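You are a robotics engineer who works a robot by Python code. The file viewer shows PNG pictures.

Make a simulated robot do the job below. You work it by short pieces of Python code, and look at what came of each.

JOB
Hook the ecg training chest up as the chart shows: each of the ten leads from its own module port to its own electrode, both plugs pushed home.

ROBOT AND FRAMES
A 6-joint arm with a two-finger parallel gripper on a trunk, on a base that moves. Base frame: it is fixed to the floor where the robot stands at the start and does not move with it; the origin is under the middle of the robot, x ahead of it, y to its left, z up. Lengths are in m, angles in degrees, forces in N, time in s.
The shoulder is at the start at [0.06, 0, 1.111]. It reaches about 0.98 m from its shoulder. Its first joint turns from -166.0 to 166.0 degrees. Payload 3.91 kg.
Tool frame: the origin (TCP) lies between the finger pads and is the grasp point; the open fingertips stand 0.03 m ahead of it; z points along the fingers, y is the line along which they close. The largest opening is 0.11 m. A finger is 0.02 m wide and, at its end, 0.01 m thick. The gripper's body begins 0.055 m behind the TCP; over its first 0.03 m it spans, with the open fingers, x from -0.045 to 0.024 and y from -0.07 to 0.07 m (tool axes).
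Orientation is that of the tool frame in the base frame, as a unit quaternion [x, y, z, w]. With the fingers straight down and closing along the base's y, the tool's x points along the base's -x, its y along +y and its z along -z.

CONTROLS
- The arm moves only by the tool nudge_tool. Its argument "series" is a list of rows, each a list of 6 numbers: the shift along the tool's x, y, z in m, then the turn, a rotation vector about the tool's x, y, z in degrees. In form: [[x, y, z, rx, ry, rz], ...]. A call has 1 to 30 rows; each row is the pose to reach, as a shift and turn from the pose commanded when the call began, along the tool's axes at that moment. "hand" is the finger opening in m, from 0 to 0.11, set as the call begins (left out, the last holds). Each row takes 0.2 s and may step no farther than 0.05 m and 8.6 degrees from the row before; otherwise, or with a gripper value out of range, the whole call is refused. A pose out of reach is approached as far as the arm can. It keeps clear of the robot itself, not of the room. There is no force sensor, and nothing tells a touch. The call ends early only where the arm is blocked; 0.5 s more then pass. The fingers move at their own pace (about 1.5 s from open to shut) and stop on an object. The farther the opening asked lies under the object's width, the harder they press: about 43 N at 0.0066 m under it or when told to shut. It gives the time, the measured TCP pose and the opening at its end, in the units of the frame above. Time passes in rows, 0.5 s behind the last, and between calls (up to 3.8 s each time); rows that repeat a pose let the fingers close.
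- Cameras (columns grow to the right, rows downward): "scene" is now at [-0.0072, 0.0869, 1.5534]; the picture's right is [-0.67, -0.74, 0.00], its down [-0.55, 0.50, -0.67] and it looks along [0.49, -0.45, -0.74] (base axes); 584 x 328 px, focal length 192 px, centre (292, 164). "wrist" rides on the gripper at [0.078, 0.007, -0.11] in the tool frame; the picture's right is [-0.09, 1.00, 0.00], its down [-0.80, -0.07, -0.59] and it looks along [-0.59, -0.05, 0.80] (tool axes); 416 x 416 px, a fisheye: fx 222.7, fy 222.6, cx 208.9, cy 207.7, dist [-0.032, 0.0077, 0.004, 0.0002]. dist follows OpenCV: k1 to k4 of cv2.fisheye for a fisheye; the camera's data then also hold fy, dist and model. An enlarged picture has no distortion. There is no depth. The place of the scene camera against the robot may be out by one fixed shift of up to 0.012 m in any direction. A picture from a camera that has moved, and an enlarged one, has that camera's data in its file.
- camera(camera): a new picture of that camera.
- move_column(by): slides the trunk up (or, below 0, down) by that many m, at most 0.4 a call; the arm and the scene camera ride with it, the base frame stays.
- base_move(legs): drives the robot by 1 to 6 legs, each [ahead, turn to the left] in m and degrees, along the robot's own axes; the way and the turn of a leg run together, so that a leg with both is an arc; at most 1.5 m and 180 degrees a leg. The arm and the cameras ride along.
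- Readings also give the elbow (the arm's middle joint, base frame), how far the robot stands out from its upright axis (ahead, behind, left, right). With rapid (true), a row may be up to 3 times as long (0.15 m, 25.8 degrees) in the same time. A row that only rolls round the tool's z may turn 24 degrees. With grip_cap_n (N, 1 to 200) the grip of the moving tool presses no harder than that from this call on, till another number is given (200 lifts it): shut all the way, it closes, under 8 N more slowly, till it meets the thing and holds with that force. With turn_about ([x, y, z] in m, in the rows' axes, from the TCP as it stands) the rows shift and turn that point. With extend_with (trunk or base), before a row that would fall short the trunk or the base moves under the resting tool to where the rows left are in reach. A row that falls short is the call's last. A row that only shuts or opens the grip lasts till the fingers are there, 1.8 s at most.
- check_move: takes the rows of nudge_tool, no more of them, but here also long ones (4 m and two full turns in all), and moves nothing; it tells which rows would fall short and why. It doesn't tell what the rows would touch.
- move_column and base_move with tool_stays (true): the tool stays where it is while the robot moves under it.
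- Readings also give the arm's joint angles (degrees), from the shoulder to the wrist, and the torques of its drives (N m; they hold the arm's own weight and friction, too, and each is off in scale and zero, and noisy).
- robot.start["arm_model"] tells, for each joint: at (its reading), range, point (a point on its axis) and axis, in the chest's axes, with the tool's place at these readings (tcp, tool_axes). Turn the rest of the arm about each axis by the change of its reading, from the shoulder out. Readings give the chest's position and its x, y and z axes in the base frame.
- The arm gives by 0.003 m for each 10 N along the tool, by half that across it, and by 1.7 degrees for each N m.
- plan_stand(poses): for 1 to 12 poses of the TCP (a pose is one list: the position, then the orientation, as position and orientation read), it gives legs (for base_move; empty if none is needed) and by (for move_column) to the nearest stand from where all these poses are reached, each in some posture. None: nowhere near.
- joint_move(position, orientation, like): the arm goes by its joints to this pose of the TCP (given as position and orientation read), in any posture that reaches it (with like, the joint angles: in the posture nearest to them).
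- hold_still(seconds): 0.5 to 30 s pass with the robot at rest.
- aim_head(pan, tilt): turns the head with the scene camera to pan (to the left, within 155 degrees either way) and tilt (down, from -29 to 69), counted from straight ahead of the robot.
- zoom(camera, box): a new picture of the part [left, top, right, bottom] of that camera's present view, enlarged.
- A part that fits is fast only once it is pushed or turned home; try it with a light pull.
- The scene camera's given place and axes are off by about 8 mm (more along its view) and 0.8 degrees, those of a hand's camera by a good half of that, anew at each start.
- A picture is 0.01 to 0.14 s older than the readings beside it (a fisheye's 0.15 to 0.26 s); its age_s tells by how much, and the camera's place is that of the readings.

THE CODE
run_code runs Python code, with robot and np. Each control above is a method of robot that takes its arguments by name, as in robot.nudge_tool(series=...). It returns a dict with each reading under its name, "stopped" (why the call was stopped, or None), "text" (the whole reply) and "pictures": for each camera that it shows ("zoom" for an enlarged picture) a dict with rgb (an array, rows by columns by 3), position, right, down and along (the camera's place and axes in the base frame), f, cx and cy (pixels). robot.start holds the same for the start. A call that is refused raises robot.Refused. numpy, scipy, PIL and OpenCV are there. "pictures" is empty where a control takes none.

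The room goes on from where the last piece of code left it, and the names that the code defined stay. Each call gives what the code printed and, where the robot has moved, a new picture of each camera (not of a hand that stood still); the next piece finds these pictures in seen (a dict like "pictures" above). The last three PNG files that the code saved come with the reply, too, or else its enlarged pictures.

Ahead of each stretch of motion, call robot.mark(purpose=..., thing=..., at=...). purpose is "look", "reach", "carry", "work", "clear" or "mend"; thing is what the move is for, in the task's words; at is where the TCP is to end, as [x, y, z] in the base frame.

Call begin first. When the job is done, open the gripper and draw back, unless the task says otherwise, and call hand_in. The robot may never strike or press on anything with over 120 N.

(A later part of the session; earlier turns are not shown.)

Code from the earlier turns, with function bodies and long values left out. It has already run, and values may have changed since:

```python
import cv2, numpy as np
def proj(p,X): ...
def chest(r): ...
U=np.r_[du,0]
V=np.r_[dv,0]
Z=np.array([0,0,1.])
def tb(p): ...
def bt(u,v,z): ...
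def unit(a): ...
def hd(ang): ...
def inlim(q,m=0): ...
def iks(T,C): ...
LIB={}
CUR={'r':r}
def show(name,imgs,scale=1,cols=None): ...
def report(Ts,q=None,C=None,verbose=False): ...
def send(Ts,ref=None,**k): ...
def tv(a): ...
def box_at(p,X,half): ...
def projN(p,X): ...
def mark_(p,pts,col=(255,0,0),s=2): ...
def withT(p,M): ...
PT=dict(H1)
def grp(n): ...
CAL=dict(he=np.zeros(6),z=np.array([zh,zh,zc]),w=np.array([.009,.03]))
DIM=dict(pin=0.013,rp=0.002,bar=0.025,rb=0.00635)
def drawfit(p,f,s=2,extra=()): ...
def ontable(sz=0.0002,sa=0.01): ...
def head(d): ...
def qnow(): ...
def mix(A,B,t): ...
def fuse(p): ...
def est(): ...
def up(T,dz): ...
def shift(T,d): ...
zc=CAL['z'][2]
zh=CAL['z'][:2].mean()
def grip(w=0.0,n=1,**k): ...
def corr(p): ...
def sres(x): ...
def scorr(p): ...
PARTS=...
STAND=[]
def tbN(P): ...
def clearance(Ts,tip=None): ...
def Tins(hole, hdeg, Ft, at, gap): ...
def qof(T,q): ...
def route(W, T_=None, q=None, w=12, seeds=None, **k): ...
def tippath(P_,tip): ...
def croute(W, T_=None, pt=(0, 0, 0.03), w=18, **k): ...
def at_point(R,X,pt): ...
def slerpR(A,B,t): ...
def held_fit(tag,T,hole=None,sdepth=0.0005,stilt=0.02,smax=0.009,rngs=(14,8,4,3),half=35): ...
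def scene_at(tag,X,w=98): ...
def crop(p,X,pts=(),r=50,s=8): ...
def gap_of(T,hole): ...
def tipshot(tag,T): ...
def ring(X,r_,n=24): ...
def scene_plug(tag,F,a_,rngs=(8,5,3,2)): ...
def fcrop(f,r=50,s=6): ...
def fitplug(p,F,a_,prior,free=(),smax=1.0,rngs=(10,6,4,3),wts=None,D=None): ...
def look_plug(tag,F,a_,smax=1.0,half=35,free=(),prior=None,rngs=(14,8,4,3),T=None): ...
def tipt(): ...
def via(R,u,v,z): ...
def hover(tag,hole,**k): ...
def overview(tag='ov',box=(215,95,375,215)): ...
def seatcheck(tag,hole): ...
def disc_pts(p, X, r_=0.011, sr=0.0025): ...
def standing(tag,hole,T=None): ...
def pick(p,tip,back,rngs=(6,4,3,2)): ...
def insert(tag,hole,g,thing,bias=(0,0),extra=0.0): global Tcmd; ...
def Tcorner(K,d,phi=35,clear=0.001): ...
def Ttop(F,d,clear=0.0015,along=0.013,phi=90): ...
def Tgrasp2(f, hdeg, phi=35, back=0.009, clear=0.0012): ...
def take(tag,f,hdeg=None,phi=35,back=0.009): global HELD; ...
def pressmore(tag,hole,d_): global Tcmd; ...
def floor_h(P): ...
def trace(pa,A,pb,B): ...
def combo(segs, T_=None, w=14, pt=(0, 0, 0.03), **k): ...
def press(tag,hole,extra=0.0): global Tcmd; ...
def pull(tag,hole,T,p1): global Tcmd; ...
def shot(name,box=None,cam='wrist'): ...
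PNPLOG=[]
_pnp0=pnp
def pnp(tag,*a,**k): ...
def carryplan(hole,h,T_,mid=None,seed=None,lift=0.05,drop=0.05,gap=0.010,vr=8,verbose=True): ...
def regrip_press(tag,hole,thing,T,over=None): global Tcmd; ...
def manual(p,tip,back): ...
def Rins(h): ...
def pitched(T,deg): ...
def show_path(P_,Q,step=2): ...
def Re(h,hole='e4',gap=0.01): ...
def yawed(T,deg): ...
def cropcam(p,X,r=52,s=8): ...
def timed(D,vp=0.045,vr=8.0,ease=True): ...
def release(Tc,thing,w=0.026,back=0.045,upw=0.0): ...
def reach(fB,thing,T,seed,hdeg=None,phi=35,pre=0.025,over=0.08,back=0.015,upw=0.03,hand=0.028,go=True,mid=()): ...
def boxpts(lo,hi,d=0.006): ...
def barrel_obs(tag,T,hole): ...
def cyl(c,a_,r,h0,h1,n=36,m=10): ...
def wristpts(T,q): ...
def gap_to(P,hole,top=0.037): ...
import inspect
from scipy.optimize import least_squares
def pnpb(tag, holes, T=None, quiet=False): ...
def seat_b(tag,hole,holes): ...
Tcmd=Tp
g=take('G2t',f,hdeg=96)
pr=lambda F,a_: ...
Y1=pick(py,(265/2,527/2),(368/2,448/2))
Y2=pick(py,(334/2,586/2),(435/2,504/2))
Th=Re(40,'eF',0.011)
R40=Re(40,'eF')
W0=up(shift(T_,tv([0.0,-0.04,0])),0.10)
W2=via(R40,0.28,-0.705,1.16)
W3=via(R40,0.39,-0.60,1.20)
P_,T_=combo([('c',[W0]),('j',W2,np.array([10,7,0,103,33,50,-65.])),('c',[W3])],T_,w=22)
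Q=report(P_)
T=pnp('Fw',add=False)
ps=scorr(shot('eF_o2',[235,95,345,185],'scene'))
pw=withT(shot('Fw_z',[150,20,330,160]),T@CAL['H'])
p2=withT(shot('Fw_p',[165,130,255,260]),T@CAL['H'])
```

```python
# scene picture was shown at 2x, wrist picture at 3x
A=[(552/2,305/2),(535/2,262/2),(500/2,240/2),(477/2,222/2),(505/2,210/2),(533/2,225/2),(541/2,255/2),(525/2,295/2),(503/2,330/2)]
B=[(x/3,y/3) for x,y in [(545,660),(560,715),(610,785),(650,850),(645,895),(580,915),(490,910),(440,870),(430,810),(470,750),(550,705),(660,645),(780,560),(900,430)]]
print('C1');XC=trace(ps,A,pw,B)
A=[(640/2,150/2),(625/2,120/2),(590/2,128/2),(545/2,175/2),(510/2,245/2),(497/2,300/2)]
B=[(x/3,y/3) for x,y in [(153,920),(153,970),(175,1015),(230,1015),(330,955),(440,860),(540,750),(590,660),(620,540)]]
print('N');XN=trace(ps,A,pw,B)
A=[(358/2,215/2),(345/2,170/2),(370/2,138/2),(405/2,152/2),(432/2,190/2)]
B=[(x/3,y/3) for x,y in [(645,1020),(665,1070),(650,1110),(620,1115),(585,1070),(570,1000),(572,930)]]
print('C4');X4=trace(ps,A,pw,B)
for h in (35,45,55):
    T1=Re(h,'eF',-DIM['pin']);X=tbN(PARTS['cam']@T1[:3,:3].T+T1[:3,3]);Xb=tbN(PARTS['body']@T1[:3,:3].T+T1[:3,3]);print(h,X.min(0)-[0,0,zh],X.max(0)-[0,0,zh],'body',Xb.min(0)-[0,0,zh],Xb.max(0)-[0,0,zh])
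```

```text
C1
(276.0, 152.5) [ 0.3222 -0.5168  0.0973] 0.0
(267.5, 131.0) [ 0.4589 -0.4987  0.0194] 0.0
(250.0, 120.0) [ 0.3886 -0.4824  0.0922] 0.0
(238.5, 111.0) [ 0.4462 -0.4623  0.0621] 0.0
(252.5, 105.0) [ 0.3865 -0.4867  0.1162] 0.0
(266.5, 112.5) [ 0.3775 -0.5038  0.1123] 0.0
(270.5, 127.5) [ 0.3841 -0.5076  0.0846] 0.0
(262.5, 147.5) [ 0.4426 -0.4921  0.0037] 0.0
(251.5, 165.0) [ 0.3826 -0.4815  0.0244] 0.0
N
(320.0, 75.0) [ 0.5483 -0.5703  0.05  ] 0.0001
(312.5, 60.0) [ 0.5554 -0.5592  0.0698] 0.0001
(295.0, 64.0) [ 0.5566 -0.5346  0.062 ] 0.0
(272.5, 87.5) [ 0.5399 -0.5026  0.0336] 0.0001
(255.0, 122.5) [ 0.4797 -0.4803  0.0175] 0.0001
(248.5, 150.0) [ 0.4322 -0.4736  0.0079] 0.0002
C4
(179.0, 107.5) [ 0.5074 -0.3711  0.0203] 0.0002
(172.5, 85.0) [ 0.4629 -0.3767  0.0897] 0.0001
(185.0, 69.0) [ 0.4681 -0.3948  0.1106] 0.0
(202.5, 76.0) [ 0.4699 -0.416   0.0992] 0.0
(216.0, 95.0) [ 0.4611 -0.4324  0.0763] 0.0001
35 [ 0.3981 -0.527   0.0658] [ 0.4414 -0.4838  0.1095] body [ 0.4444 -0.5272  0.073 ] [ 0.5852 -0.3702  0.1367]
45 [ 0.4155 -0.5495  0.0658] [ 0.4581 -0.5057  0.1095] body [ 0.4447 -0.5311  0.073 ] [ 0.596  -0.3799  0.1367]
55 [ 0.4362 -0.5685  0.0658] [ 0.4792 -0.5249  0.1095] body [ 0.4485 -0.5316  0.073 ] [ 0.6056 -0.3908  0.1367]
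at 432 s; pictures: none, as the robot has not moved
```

```python
R45=Re(45,'eF');Th=Re(45,'eF',0.014)
P_,T_=croute([via(R45,0.495,-0.515,1.10),via(R45,0.548,-0.445,1.0),Th],est(),w=18,vp=0.04);Q=report(P_);show_path(P_,Q,1);print(clearance(P_,tipt()))
send(P_,T_)
g=hover('eFh','eF')
```

```text
12 rows; lim ok True ikerr 0.0000 maxstep [2 5 0 5 1 1 2] end [-13  63   0  48  25  42 -45]
0 [ 0.3994 -0.5886  1.1856] [ 0.  0. -1.] [ -1  21   0  86  28  48 -53]
1 [ 0.4231 -0.5704  1.1645] [ 0.  0. -1.] [ -3  26   0  82  28  47 -53]
2 [ 0.4467 -0.5522  1.1433] [ 0.  0. -1.] [ -4  30   0  78  28  46 -53]
3 [ 0.4703 -0.534   1.1221] [ 0.  0. -1.] [ -5  35   0  73  28  46 -52]
4 [ 0.492  -0.5154  1.0993] [ 0.  0. -1.] [ -7  40   0  68  28  46 -52]
5 [ 0.5092 -0.4963  1.0733] [ 0.  0. -1.] [ -8  45   0  64  28  45 -51]
6 [ 0.5237 -0.477   1.0458] [-0. -0. -1.] [ -9  49   0  61  27  44 -49]
7 [ 0.5381 -0.4578  1.0181] [-0. -0. -1.] [-11  54   0  56  26  44 -48]
8 [ 0.5491 -0.4392  0.9886] [-0. -0. -1.] [-12  58   0  52  26  43 -46]
9 [ 0.5545 -0.4259  0.9652] [ 0.  0. -1.] [-13  61   0  49  26  42 -46]
10 [ 0.5563 -0.4207  0.9557] [-0. -0. -1.] [-13  63   0  48  25  42 -45]
11 [ 0.5565 -0.4202  0.9548] [-0. -0. -1.] [-13  63   0  48  25  42 -45]
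{'body': (67, 11), 'shell': (86, 11), 'cam': (94, 11), 'wrist': (135, 11), 'tip': (14, 11)}
t 435.1 tcp [ 0.5438 -0.4351  0.9963] err mm [ 1.6 -1.4  0.4] deg 0.43 open 0.0109 q [-13.2, 62.7, 0.0, 47.8, 25.2, 41.7, -45.5] stopped None
eFh pnp {'eF': 0.4} discs {'eN': 27, 'eF': 36, 'e3': 27, 'e4': 23} med 0.52 shift [ 1.9 -1.2  0.9] [0.11 0.1  0.12]
eFh in tool [ 7.1165 -0.3217 44.8027] [ 0.5693 -0.0067  0.8221] was [ 7.05 -0.55 45.05] rms 0.65 {'p': -0.76, 'f': 0.22, 'b': -0.54, 't': -0.47}
   tip - hole mm (u,v,z) [ 1.12 -2.51 13.03] lean deg (u,v) [ 0.1 -0.9]
at 435 s; pictures: scene, wrist, v.png
```

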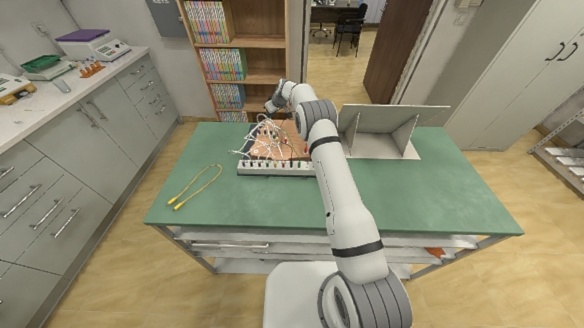

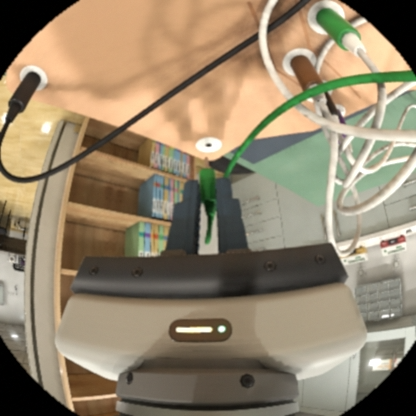

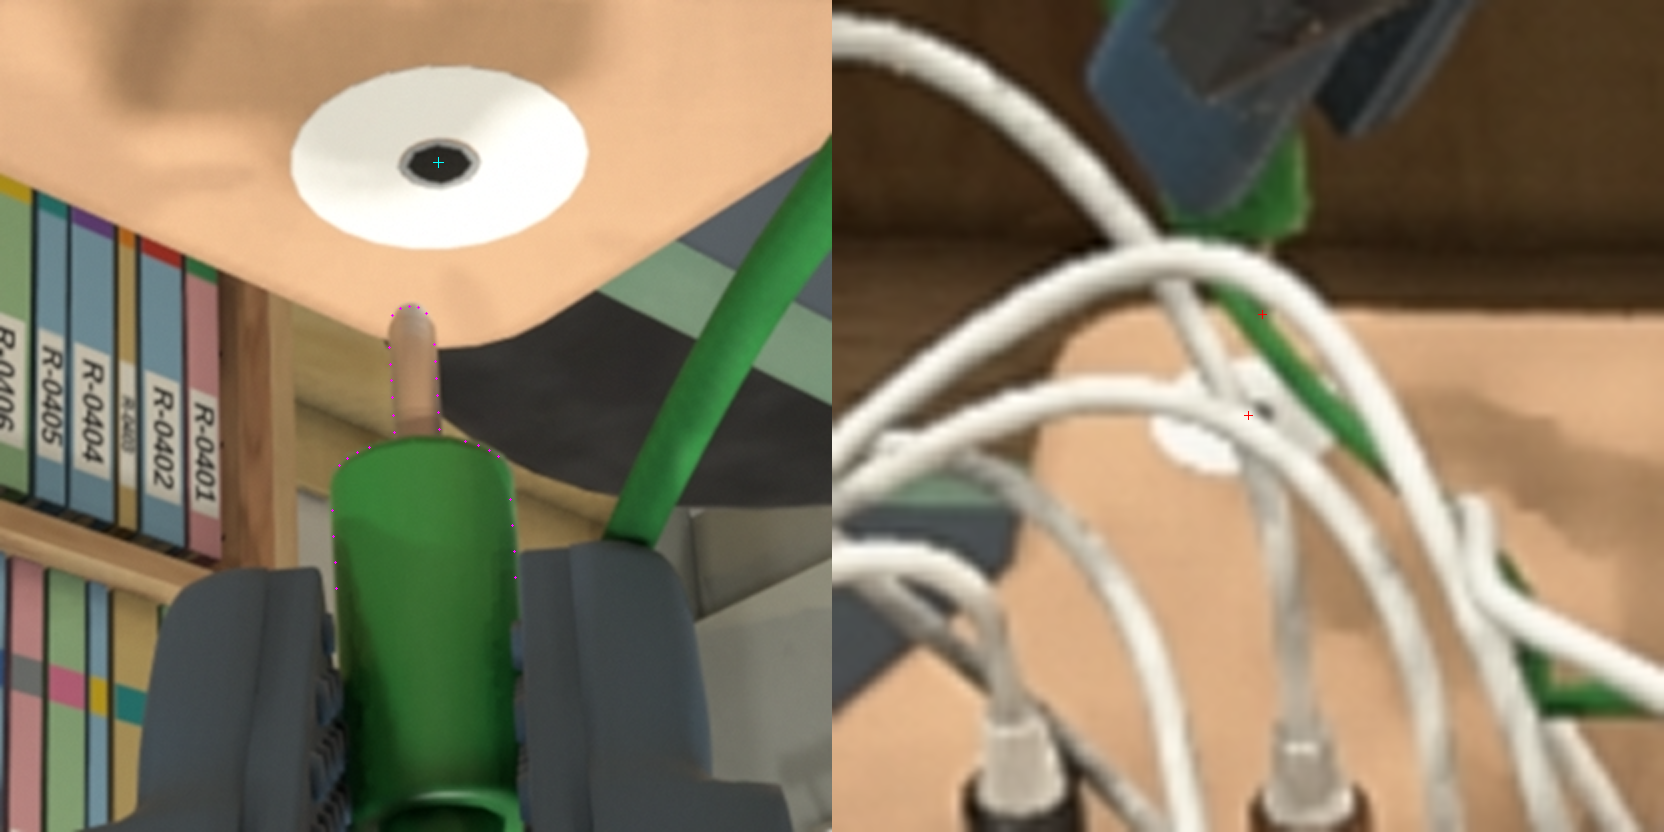

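```python
T=insert('eFp','eF',g,'green lead F, plug into electrode F')
```

```text
t 436.4 tcp [ 0.5412 -0.4311  0.9796] err mm [-1.2  2.1  4.8] deg 0.26 open 0.0109 q [-13.4, 63.8, 0.0, 48.3, 25.9, 40.3, -46.2] stopped None
eFpa pnp {} discs {'eN': 22, 'eF': 34, 'e3': 28, 'e4': 23, 'e6': 14} med 0.50 shift [-0.1 -1.7 -2. ] [ 0.17 -0.09  0.2 ]
   short of cmd mm [-0.2 -0.2  5.5] front - hole [-0.14  0.11 12.41] tq [1.38, -26.15, 0.15, -8.12, 0.32, -0.46, -0.15]
NOT IN
at 436 s; pictures: scene, wrist, v.png
```

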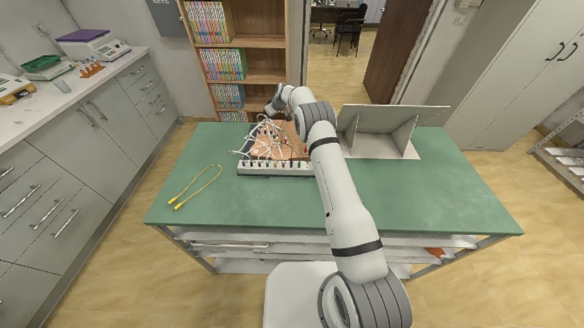

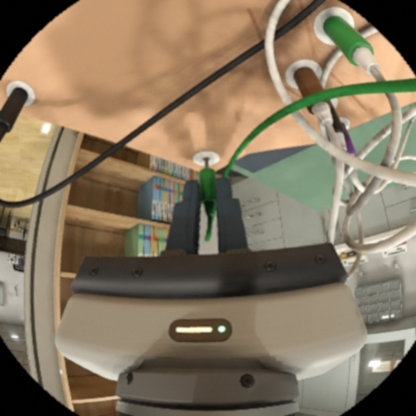

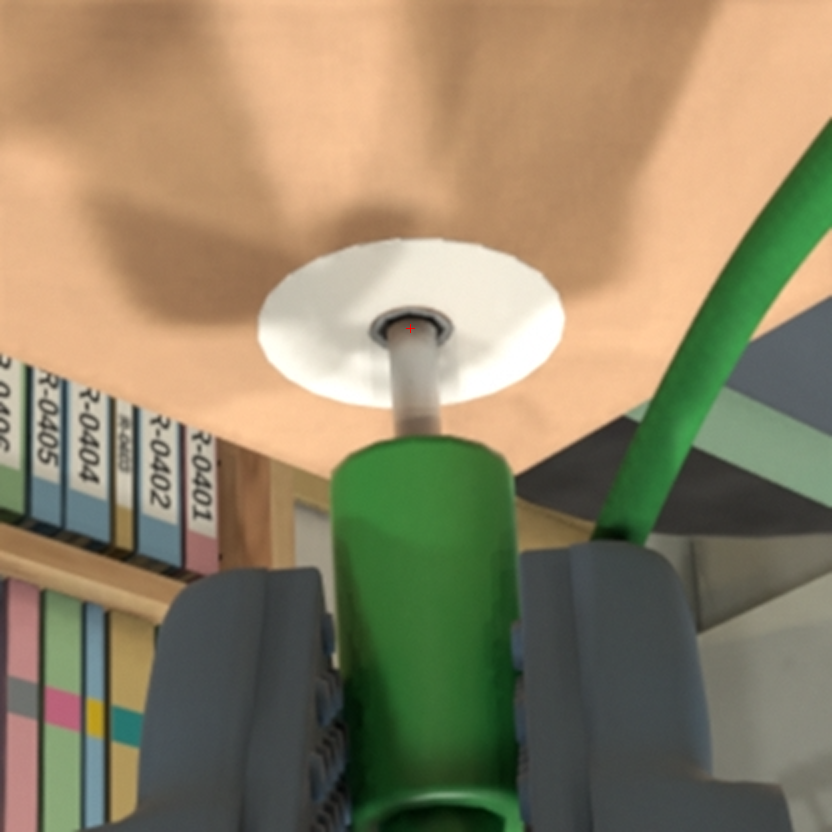

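```python
T=press('eFp','eF',0.0)
```

```text
t 437.9 tcp [ 0.5405 -0.4331  0.9676] err mm [-2.   0.1 21.3] deg 2.06 open 0.011 q [-13.2, 64.4, 0.0, 50.0, 29.0, 37.1, -49.6] stopped None
eFpb pnp {} discs {'eN': 26, 'eF': 29, 'e3': 28, 'e4': 26, 'e6': 14} med 0.45 shift [ 0.4 -1.5  0. ] [0.18 0.22 0.15]
   short of cmd mm [-1.1 -1.1 21.4] front - hole [-0.03 -0.2   0.34] tq [2.72, -6.45, 0.05, 4.76, -1.65, 1.5, -0.14]
t 438.6 tcp [ 0.5419 -0.431   0.9688] err mm [-0.5  2.3 -1.9] deg 0.51 open 0.0109 q [-13.3, 64.3, 0.0, 48.5, 26.2, 40.0, -46.6] stopped None
eFpc pnp {} discs {'eN': 28, 'eF': 20, 'e3': 21, 'e4': 19} med 1.49 shift [ 2.5 -2.  -0.4] [-0.2  -0.33  0.07]
   short of cmd mm [-0.1 -1.3 -2.5] front - hole [-0.41 -0.75  0.29] tq [2.49, -33.01, 0.07, -12.27, 0.42, -1.14, -0.13]
at 439 s; pictures: scene, wrist, v.png
```

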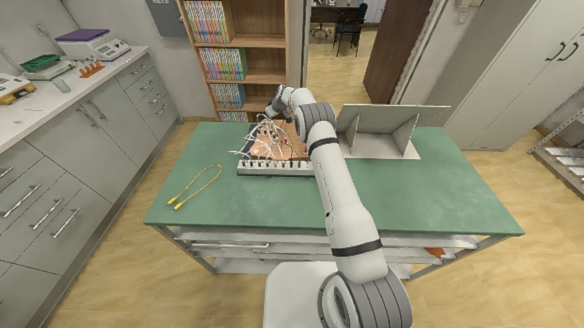

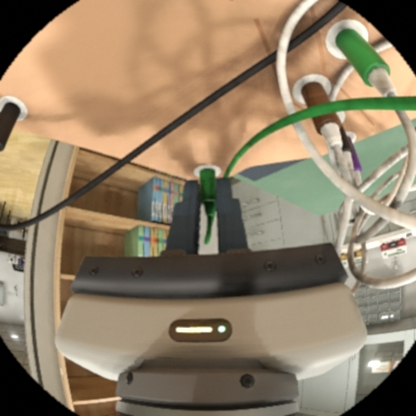

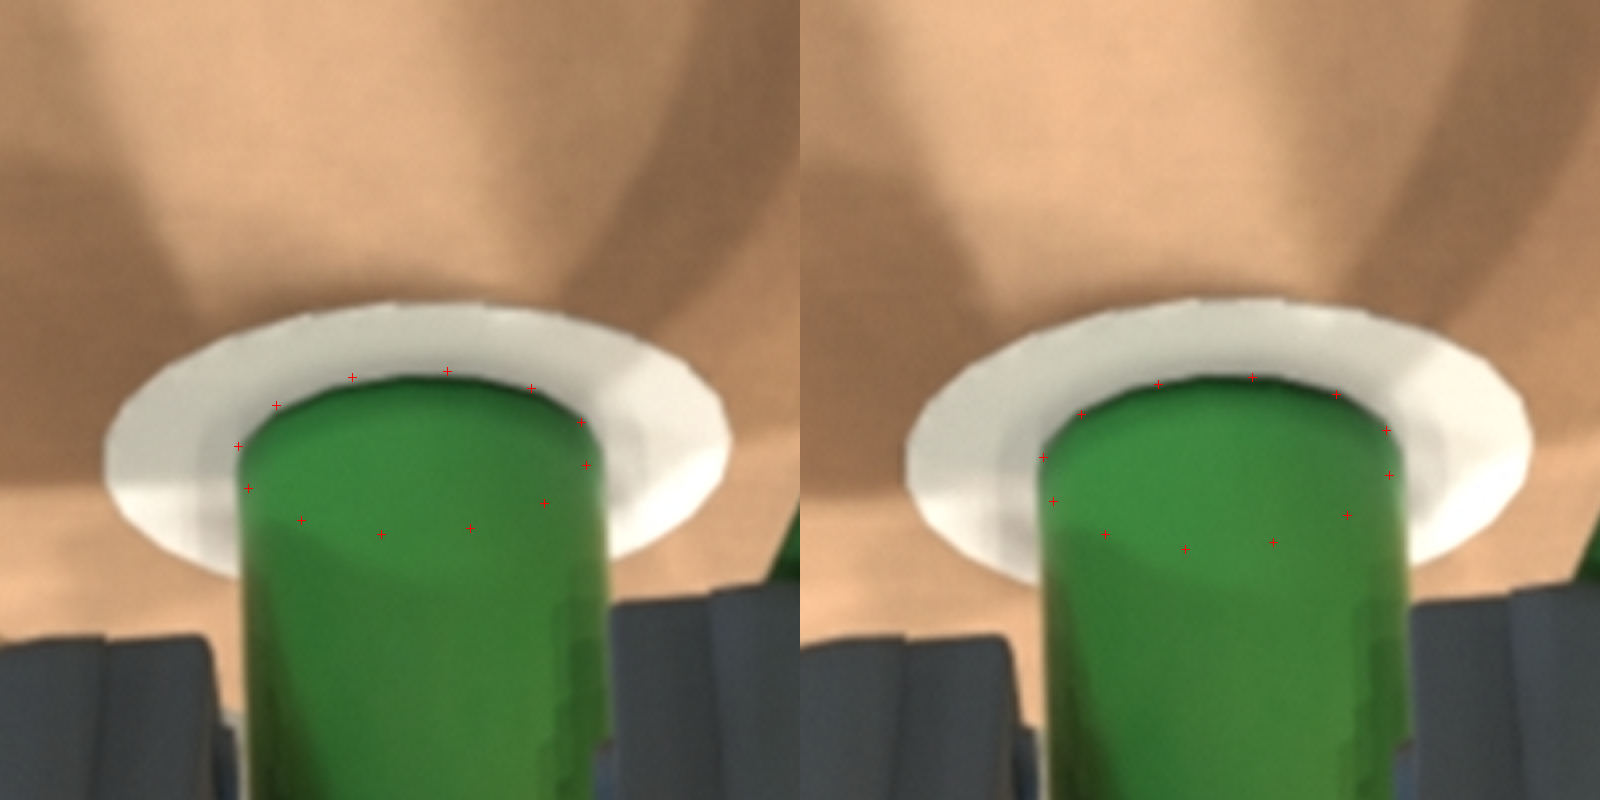

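```python
T=pnp('eFd',add=False);print(gap_of(T,'eF'),CUR['r']['joint torques'])
ims=[]
for h in ['eF','eN','e3','e4']:
    f=barrel_obs('eFd',T,h);print(h,np.round(1000*(tb(f['F'])-tb(PT[h])),2),'rms %.2f'%f['rms']);ims.append(drawfit(f['p'],f))
show('v',ims,0.9,2)
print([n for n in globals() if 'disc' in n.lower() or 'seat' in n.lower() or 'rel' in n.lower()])
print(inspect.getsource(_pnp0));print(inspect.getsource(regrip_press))
```

```text
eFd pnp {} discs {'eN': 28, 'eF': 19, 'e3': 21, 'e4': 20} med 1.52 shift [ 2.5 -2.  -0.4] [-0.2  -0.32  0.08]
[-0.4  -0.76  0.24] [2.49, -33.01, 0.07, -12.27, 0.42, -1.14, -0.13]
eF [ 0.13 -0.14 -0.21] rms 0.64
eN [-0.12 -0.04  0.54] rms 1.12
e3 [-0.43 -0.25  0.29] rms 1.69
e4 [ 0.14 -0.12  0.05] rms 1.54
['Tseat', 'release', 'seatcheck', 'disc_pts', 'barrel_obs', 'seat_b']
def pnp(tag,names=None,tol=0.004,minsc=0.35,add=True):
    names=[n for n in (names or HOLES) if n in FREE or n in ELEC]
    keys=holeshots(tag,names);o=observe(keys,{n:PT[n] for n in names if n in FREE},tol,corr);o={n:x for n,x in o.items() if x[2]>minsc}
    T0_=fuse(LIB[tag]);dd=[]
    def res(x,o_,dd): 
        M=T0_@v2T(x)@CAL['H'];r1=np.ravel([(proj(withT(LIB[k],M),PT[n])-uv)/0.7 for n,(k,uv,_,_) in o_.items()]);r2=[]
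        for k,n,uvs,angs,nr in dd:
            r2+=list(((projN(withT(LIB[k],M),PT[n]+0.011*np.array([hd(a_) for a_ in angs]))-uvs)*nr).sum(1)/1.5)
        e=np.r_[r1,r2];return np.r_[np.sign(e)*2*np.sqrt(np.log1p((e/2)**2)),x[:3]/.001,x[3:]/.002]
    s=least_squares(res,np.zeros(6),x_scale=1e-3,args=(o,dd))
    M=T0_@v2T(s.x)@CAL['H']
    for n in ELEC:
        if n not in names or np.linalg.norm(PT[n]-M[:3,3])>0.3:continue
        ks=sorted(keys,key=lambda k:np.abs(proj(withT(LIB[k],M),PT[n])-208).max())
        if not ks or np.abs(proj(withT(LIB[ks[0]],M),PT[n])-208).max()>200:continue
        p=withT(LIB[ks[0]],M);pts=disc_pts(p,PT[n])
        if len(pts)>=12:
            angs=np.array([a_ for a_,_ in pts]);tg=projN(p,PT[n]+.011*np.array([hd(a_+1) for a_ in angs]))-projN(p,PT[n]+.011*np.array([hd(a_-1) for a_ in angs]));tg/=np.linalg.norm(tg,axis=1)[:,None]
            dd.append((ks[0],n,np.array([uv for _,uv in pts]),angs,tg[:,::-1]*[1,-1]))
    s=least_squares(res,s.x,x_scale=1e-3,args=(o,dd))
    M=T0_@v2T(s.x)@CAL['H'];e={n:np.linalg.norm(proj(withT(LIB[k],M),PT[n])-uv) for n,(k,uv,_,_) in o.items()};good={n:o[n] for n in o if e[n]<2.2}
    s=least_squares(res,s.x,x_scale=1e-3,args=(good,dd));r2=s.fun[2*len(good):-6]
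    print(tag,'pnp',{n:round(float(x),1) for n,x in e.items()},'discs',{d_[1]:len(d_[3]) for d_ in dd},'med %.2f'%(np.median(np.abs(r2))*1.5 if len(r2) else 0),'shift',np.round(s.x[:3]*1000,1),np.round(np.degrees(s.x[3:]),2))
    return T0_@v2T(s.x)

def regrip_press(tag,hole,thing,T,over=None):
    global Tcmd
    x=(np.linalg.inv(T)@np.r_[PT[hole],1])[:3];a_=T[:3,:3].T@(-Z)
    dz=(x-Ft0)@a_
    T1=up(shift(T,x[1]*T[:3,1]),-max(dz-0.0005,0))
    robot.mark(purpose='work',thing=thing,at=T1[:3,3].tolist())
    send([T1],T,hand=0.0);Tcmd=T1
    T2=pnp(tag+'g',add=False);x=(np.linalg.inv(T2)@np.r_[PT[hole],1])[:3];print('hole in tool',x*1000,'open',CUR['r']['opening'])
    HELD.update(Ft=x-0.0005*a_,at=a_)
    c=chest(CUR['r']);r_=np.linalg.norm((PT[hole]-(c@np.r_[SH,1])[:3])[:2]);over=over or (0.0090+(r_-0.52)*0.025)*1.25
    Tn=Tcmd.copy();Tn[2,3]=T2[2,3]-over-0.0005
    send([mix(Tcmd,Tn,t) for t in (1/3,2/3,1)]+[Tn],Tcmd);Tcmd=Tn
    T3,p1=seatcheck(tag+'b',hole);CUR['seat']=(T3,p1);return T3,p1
at 439 s; pictures: v.png
```

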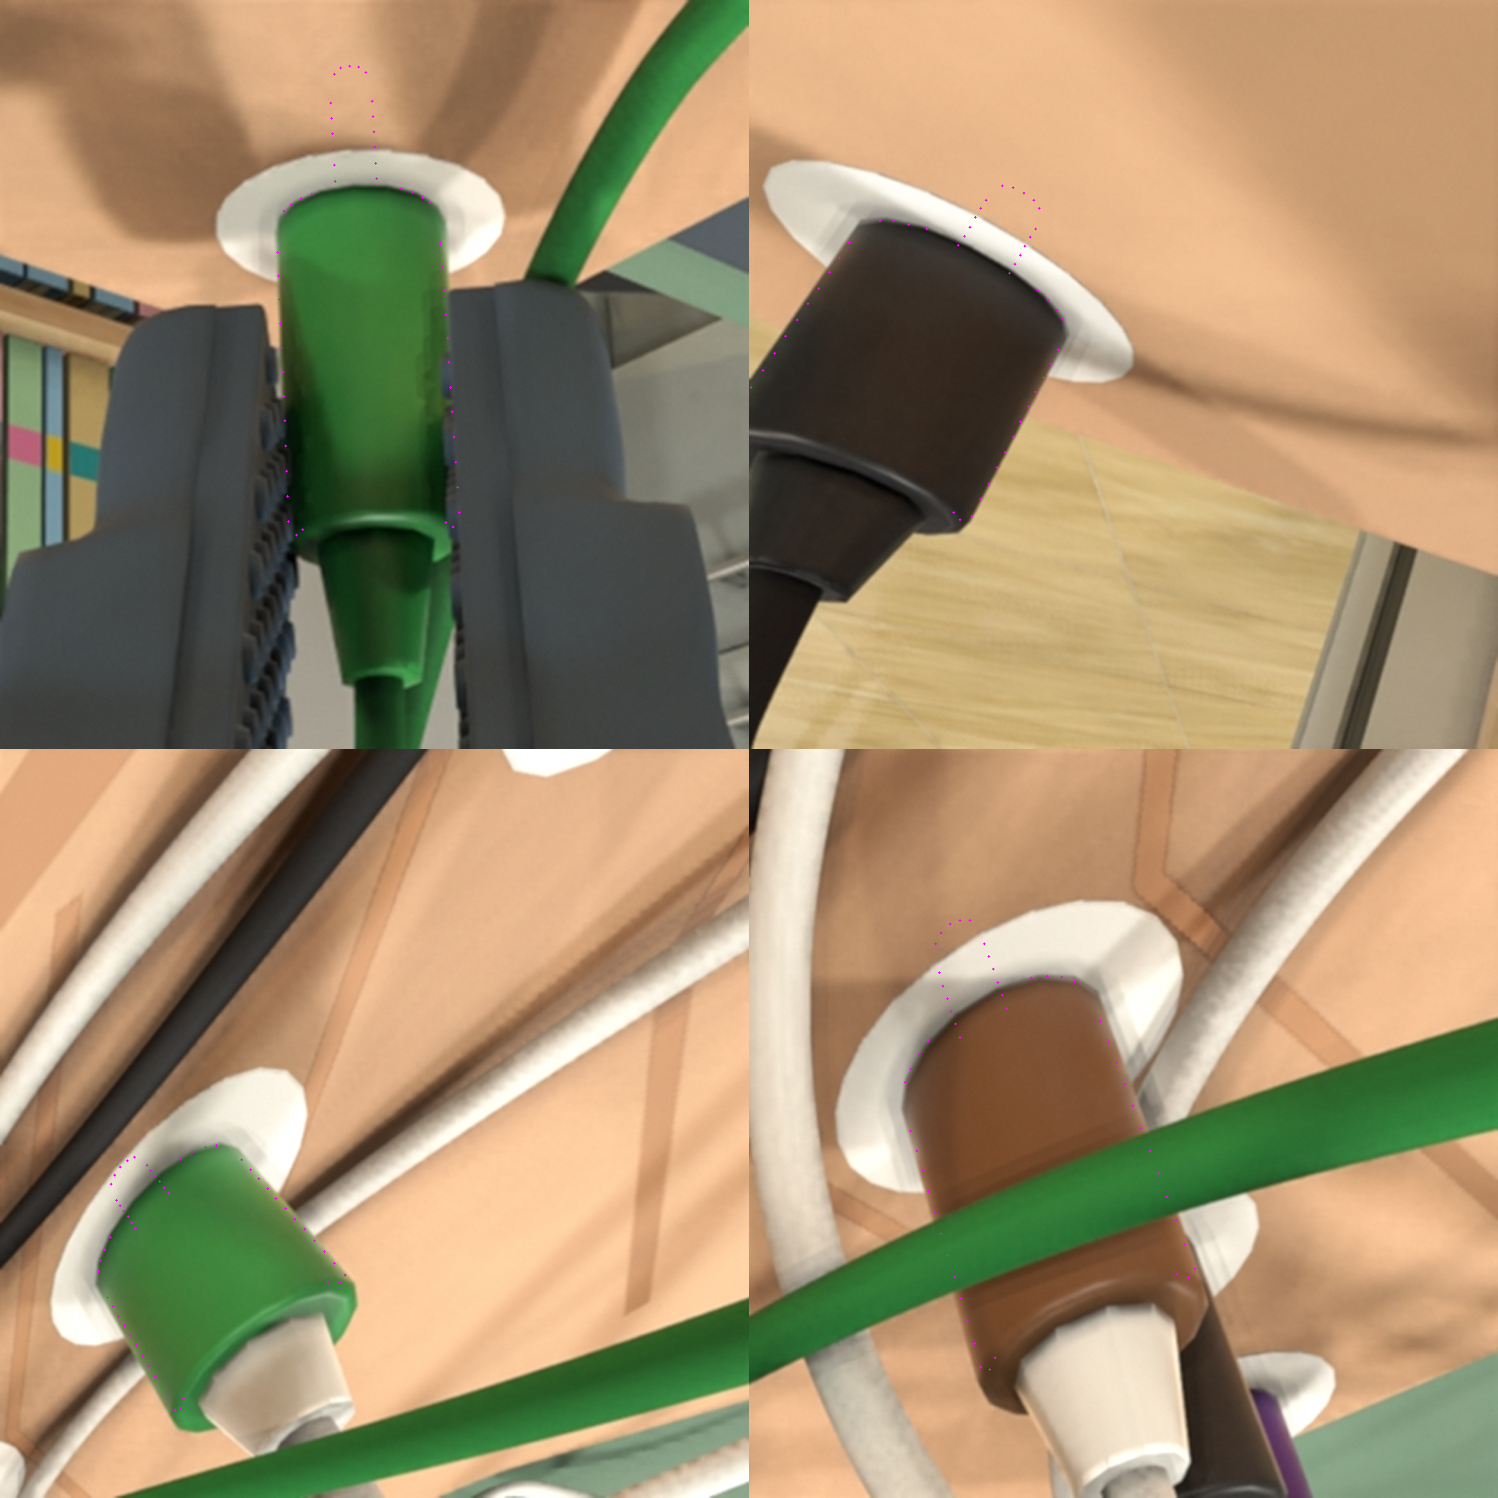

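```python
def relseat(tag,T,hole,half=30):
    M=T@CAL['H'];p=withT(shot(tag+'_r'+hole,box_at(withT(LIB[tag],M),PT[hole]+0.006*Z,half)),M);X=PT[hole].copy()
    d=unit(X-M[:3,3]);e1=unit(np.cross(d,Z));e2=np.cross(d,e1)
    for it in range(3):
        pts=disc_pts(p,X)
        if len(pts)<10:print(hole,'disc not seen',len(pts));return None
        angs=np.array([a_ for a_,_ in pts]);uv=np.array([x for _,x in pts]);ring_=lambda X_,o=0:X_+.011*np.array([hd(a_+o) for a_ in angs])
        tg=projN(p,ring_(X,1))-projN(p,ring_(X,-1));tg/=np.linalg.norm(tg,axis=1)[:,None];nr=tg[:,::-1]*[1,-1]
        s=least_squares(lambda x:((projN(p,ring_(X+x[0]*e1+x[1]*e2))-uv)*nr).sum(1),[0,0],x_scale=1e-3,loss='soft_l1',f_scale=0.5);X=X+s.x[0]*e1+s.x[1]*e2
    vw=unit((X-M[:3,3])*[1,1,0]);pr=lambda F,a_:np.r_[(F-X)@vw/0.00002,a_[:2]/0.003]
    f=fitplug(p,X+0.0002*Z,-Z,pr,rngs=(8,5,3),smax=0.014,wts=dict(b=1,p=0,f=1,r=0,t=0));f['p']=p
    print(hole,'disc n',len(pts),'res %.2f'%np.median(np.abs(s.fun)),'front - disc',np.round(1000*(tb(f['F'])-tb(X)),2),'rms %.2f'%f['rms'],'elev %.0f'%np.degrees(np.arcsin(-d[2])));return f
fs=[relseat('eFd',T,h) for h in ['eF','eN','e3','e4']]
```

```text
eF disc n 28 res 0.64 front - disc [ 0.08 -0.08  0.11] rms 0.72 elev 29
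eN disc n 21 res 0.02 front - disc [-0.03 -0.07  0.11] rms 1.01 elev 35
e3 disc n 28 res 1.20 front - disc [0.02 0.   0.  ] rms 1.28 elev 50
e4 disc n 24 res 0.85 front - disc [-0.05  0.    0.06] rms 1.05 elev 44
at 439 s; pictures: 1887_zoom.png, 1888_zoom.png, 1889_zoom.png
```

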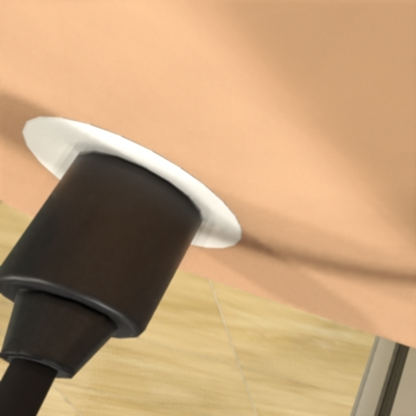

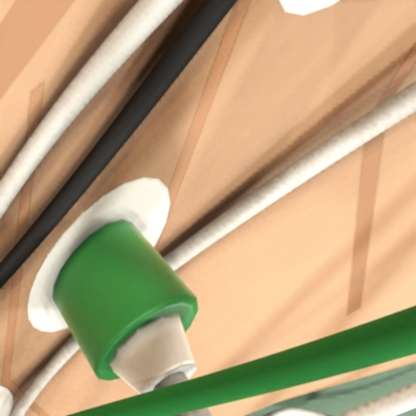

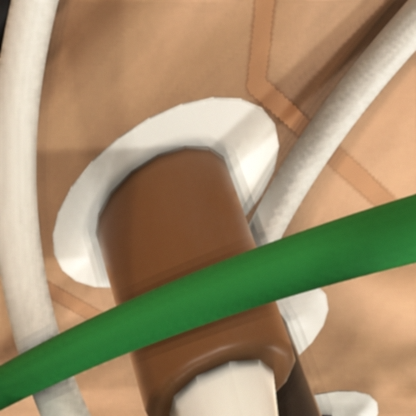

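```python
f=relseat('eFd',T,'eN',half=22);p=f['p'];pts=disc_pts(p,f['F']-0.0001*Z)
im=cv2.resize(p['rgb'],None,fx=3,fy=3,interpolation=cv2.INTER_CUBIC)
for a_,uv in pts:cv2.circle(im,(int(uv[0]*3+1),int(uv[1]*3+1)),2,(255,0,0),-1)
for X in ring(f['F'],DIM['rb'],24):
    uv=proj(p,X);cv2.circle(im,(int(uv[0]*3+1),int(uv[1]*3+1)),2,(0,255,255),-1)
show('v',[im])
```

```text
eN disc n 19 res 0.11 front - disc [-0.03 -0.08  0.09] rms 0.95 elev 35
at 439 s; pictures: v.png
```

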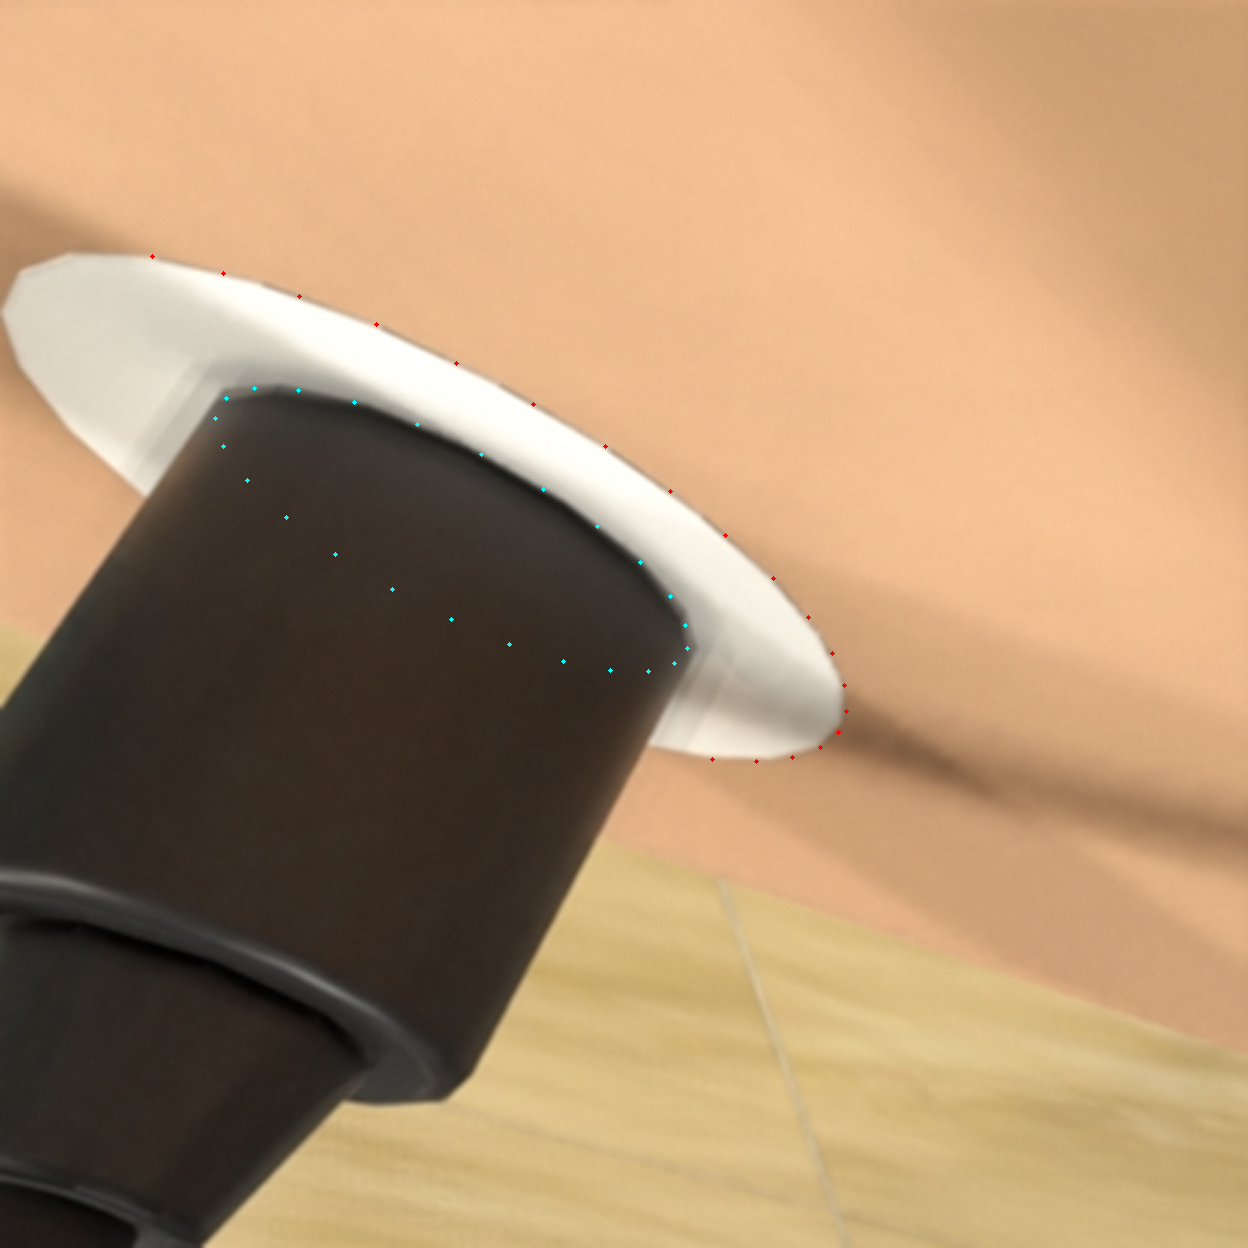

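```python
def envelope(Ts,tip=(0,0,0.03),top=1.045):
    # least height of the hand over the tops of the cable loops
    out=[]
    for T1 in Ts:
        P=np.vstack(list(PARTS.values())+[np.array([tip])]);X=tbN(P@T1[:3,:3].T+T1[:3,3]);m=(X[:,0]>0.23)&(X[:,0]<0.52)&(X[:,1]>-0.6)&(X[:,1]<-0.27)
        out.append(round(1000*(X[m,2].min()-top)) if m.any() else None)
    return out
if 'eF' not in STAND:STAND.append('eF')
Tr=up(shift(Tcmd,-0.035*Tcmd[:3,2]),0.005);C=chest(CUR['r'])
Tg=Tgrasp2(Y2,head(Y2['a']),35);L_,d=iks(Tg,C);print(d,[np.round(q).astype(int).tolist() for q in L_])
Wm=up(shift(Tr,tv([-0.04,-0.03,0])),0.155)
P_,Q=reach(Y2,'yellow lead L, first plug',Tr,[-45,65,0,67,57,74,49],go=False,back=0.01,upw=0.04,mid=[Wm],over=0.11)
print(envelope(P_))
for T1,q in list(zip(P_,Q))[::2]:print(tb(T1[:3,3]),np.round([T1[:3,2]@k for k in(U,V,Z)],2),'cam',tb((T1@CAL['H'])[:3,3]),np.round(q).astype(int))
```

```text
0.6819101466890326 [[-45, 65, 0, 68, 57, 74, 49], [-45, 65, 0, 68, -123, -74, -131]]
23 rows; lim ok True ikerr 0.0000 maxstep [3 8 0 7 2 3 8] end [-45  62   0  68  57  75  51]
{'body': (45, 22), 'shell': (76, 22), 'cam': (125, 0), 'wrist': (84, 22), 'tip': (33, 22)}
[7, 50, 41, 79, 80, 73, 66, 58, 51, 44, 36, 48, 35, 24, 21, 73, 82, 74, None, None, None, None, None]
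[ 0.5267 -0.4488  1.0267] [ 0.4   0.39 -0.83] cam [ 0.4247 -0.5393  1.0715] [-12  57   0  55  26  41 -47]
[ 0.5049 -0.4652  1.1111] [ 0.4   0.39 -0.83] cam [ 0.4029 -0.5557  1.1559] [-11  48   0  59  24  46 -45]
[ 0.4544 -0.4483  1.1507] [ 0.31  0.44 -0.84] cam [ 0.3531 -0.5358  1.2024] [-13  41   0  64  26  52 -37]
[ 0.4011 -0.4029  1.1363] [ 0.17  0.5  -0.85] cam [ 0.3042 -0.4853  1.2026] [-16  39   0  70  31  55 -25]
[ 0.3478 -0.3568  1.1213] [ 0.01  0.54 -0.84] cam [ 0.2607 -0.4334  1.2057] [-20  39   0  73  35  59 -12]
[ 0.2944 -0.31    1.1057] [-0.14  0.56 -0.82] cam [ 0.2236 -0.3796  1.2092] [-24  39   0  76  39  63   1]
[ 0.2411 -0.2626  1.0897] [-0.29  0.56 -0.78] cam [ 0.1927 -0.3233  1.2104] [-29  41   0  77  43  67  15]
[ 0.1877 -0.2149  1.0734] [-0.44  0.54 -0.72] cam [ 0.1669 -0.2639  1.2066] [-34  44   0  76  47  71  29]
[ 0.1343 -0.1669  1.0567] [-0.57  0.5  -0.65] cam [ 0.1439 -0.2012  1.1957] [-39  48   0  73  51  75  43]
[ 0.0844 -0.122   1.0219] [-0.68  0.46 -0.58] cam [ 0.1229 -0.14    1.159 ] [-44  54   0  69  55  78  56]
[ 0.0815 -0.1194  0.9446] [-0.68  0.45 -0.57] cam [ 0.1216 -0.1363  1.0813] [-45  61   0  69  56  75  51]
[ 0.0815 -0.1194  0.9299] [-0.68  0.45 -0.57] cam [ 0.1216 -0.1363  1.0666] [-45  62   0  68  57  75  51]
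at 439 s; pictures: none, as the robot has not moved
```

```python
Tr=release(Tcmd,'green lead F, plug in electrode F',w=0.024,back=0.035,upw=0.005)
P_,Q=reach(Y2,'yellow lead L, first plug',Tr,[-45,65,0,67,57,74,49],back=0.01,upw=0.04,mid=[Wm],over=0.11)
f=look_plug('Y2p',Y2['F'],Y2['a'],rngs=(30,20,14,8,4,3));show('v',[drawfit(f['p'],f)])
ps=scorr(shot('Y_o2',[228,105,338,185],'scene'));show('v2',[ps],2)
```

```text
t 440.3 tcp [ 0.5274 -0.4457  1.0073] err mm [-1.1  1.3  2.7] deg 0.23 open 0.0245 q [-12.6, 58.3, 0.0, 54.9, 26.6, 39.7, -47.4] stopped None
23 rows; lim ok True ikerr 0.0000 maxstep [3 5 0 3 2 3 8] end [-45  63   0  68  57  75  51]
{'body': (45, 22), 'shell': (76, 22), 'cam': (125, 0), 'wrist': (84, 22), 'tip': (33, 22)}
t 445.2 tcp [ 0.0799 -0.1145  0.9347] err mm [-1.5  4.9  4.8] deg 0.37 open 0.0285 q [-45.0, 62.5, 0.0, 67.6, 57.0, 74.8, 51.0] stopped None
Y2p pnp {} discs {} med 0.00 shift [0. 0. 0.] [0. 0. 0.]
Y2p F [ 0.0502 -0.0988  0.8856] head 146.9 az -0.000 rms 0.77 {'t': 0.13, 'f': 0.02, 'b': -1.48, 'r': -0.16, 'p': -0.66} {} in tool [-21.5641  -4.7512  56.9679] [ 0.5705 -0.0091  0.8213] corner 32.2
at 445 s; pictures: scene, wrist, v.png, v2.png
```

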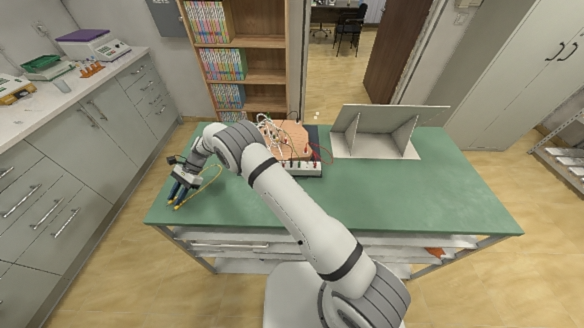

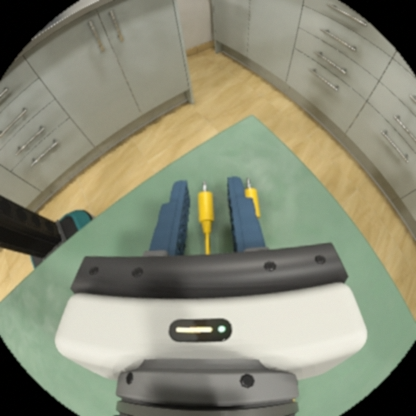

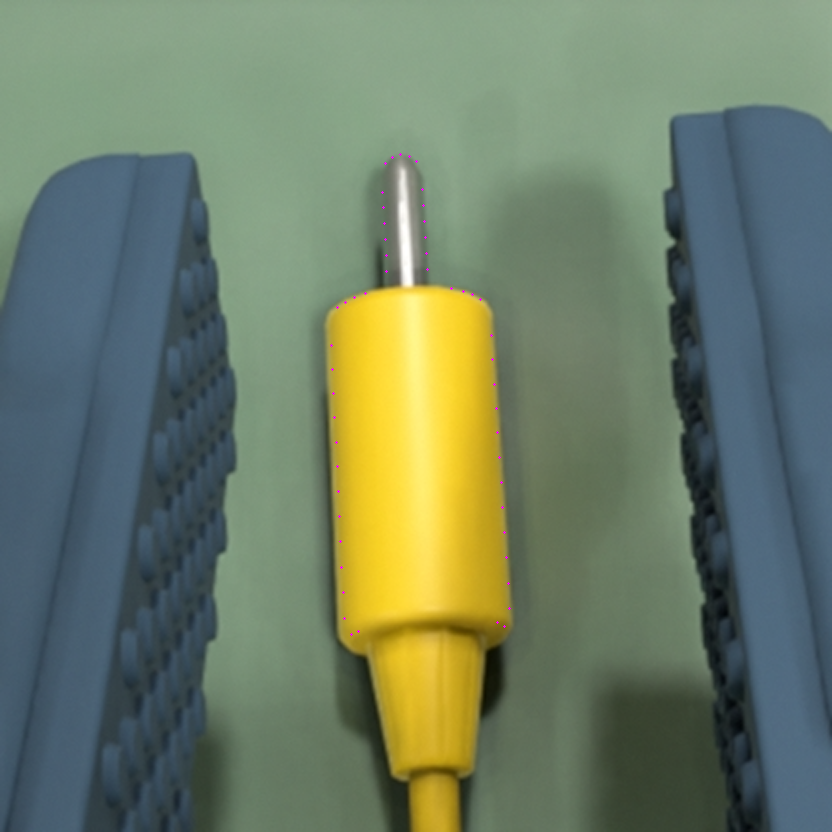

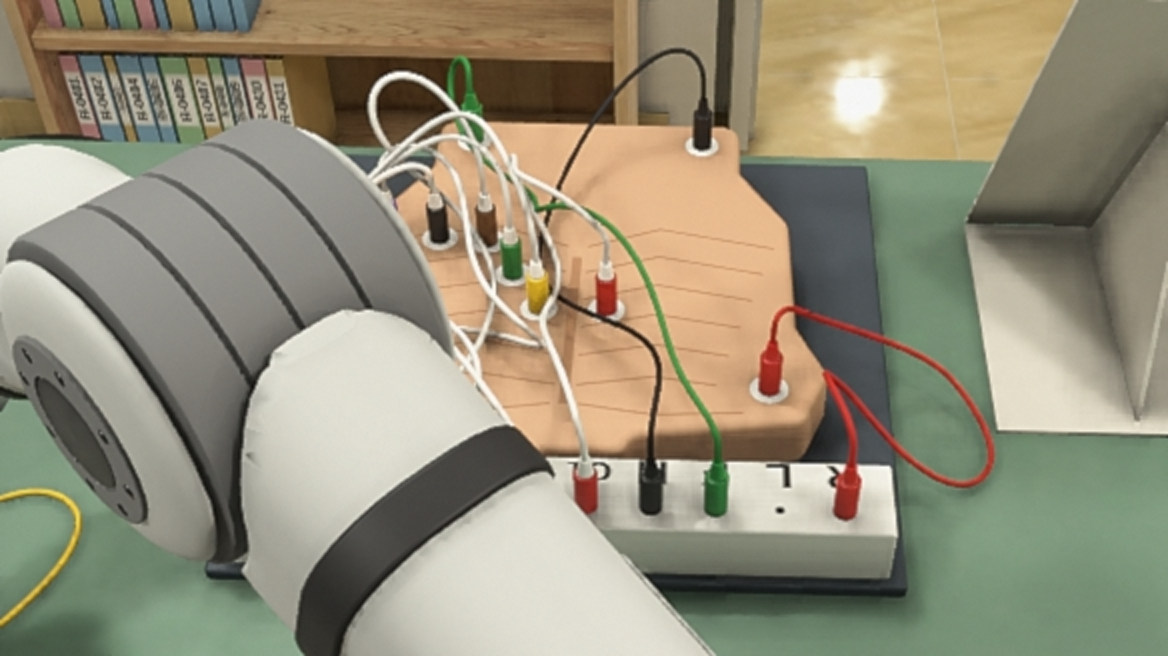

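```python
pr=lambda F,a_:np.array([(F[2]-zc)/0.02,a_[2]/0.002])
for w in [dict(b=1,p=.02,f=.8,r=.1,t=.1),dict(b=.05,p=.02,f=1,r=1,t=1)]:
    f2=fitplug(f['p'],f['F'],f['a'],pr,rngs=(6,4,3),wts=w);print('yellow',tb(f2['F']),round(1000*(f2['F'][2]-zc),2),f2['res'])
    pG=withT(LIB['G2q_z'],pnpT@CAL['H']) if False else None
TG=[x for x in PNPLOG if x[0]=='G2q'][0][1];pG=withT(LIB['G2q_z'],TG@CAL['H'])
for w in [dict(b=1,p=.02,f=.8,r=.1,t=.1),dict(b=.05,p=.02,f=1,r=1,t=1)]:
    f2=fitplug(pG,bt(0.1163,-0.4944,zc),hd(123.4),pr,rngs=(10,6,4,3),wts=w);print('green ref',tb(f2['F']),round(1000*(f2['F'][2]-zc),2),f2['res'])
```

```text
yellow [ 0.0532 -0.1003  0.8933] 7.71 {'t': 2.17, 'f': 0.03, 'b': 0.0, 'r': -2.16, 'p': -0.47}
yellow [ 0.0497 -0.0989  0.8848] -0.82 {'t': 2.13, 'f': -0.33, 'b': -1.77, 'r': -0.16, 'p': 2.26}
green ref [ 0.117  -0.4967  0.8907] 5.1 {'t': 1.17, 'f': -0.08, 'b': -0.0, 'r': -1.56, 'p': -0.41}
green ref [ 0.1153 -0.492   0.8797] -5.86 {'t': 1.9, 'f': -0.27, 'b': -1.99, 'r': -0.28, 'p': 2.52}
at 445 s; pictures: none, as the robot has not moved
```

```python
T=f['T'];w=CUR['r']['opening']/2
sp=scene_at('Y2sc',(T@[0,0,0.03,1])[:3],30)
pts=[(T@[x,y,0.03,1])[:3] for x in(-0.0095,0.0095) for y in(-w,w)]
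show('v',[mark_(sp,pts+[Y2['F'],Y1['F']],s=2)])
M=T@CAL['H'];p1=withT(shot('Y1w',box_at(withT(LIB['Y2p'],M),Y1['F'],35)),M);f1=fitplug(p1,Y1['F'],Y1['a'],ontable(0.00005,0.002),rngs=(30,20,10,4,3),smax=0.01,wts=dict(b=1,p=.02,f=.8,r=0,t=.1));print(tb(f1['F']),tb(Y1['F']),tb(f['F']),tb(Y2['F']))
```

```text
[ 0.0728 -0.0646  0.8856] [ 0.0744 -0.0658  0.8856] [ 0.0502 -0.0988  0.8856] [ 0.052  -0.0998  0.8856]
at 445 s; pictures: v.png
```

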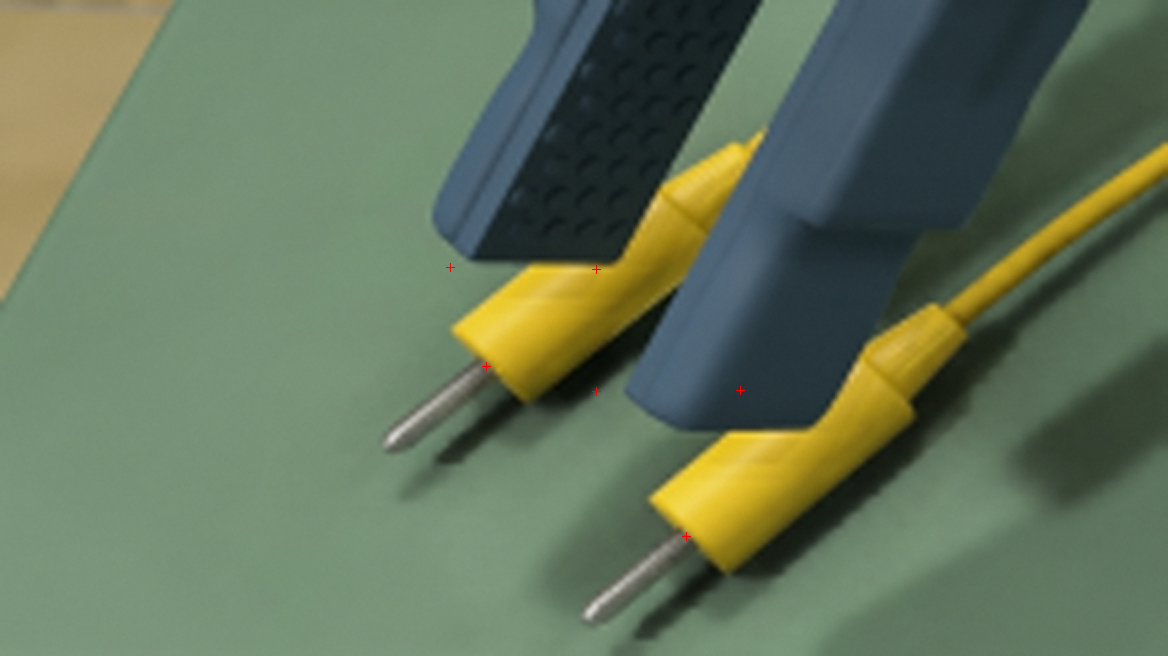

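```python
act=[(620/2,262/2),None,(472/2,260/2),(627/2,392/2)]
print([np.round(2*proj(sp,x)) for x in pts])
obs=[((596,269),(620,262)),((450,267),(472,260)),((596,391),(627,392))]
use=[(min(pts,key=lambda x:np.linalg.norm(2*proj(sp,x)-a_)),np.array(b_)/2) for a_,b_ in obs]
Cw=M[:3,3]
def res(d):
    r=[(proj(sp,x+d)-uv)/4.5 for x,uv in use]
    for ff,yy in((f,Y2),(f1,Y1)):
        e=unit(ff['F']-Cw);wv=yy['F']-(Cw+d);r.append((wv-(wv@e)*e)*1000)
    return np.concatenate(r)
s=least_squares(res,np.zeros(3),x_scale=1e-3);print(np.round([1000*s.x@k for k in(U,V,Z)],2),np.round(s.fun,2))
```

```text
[array([741., 391.]), array([596., 270.]), array([597., 391.]), array([451., 267.])]
[ 1.51 -1.25 -1.49] [-0.22  0.37  0.15  0.3  -0.88 -0.61 -0.07  0.51  0.17 -0.    0.49  0.21]
at 445 s; pictures: none, as the robot has not moved
```

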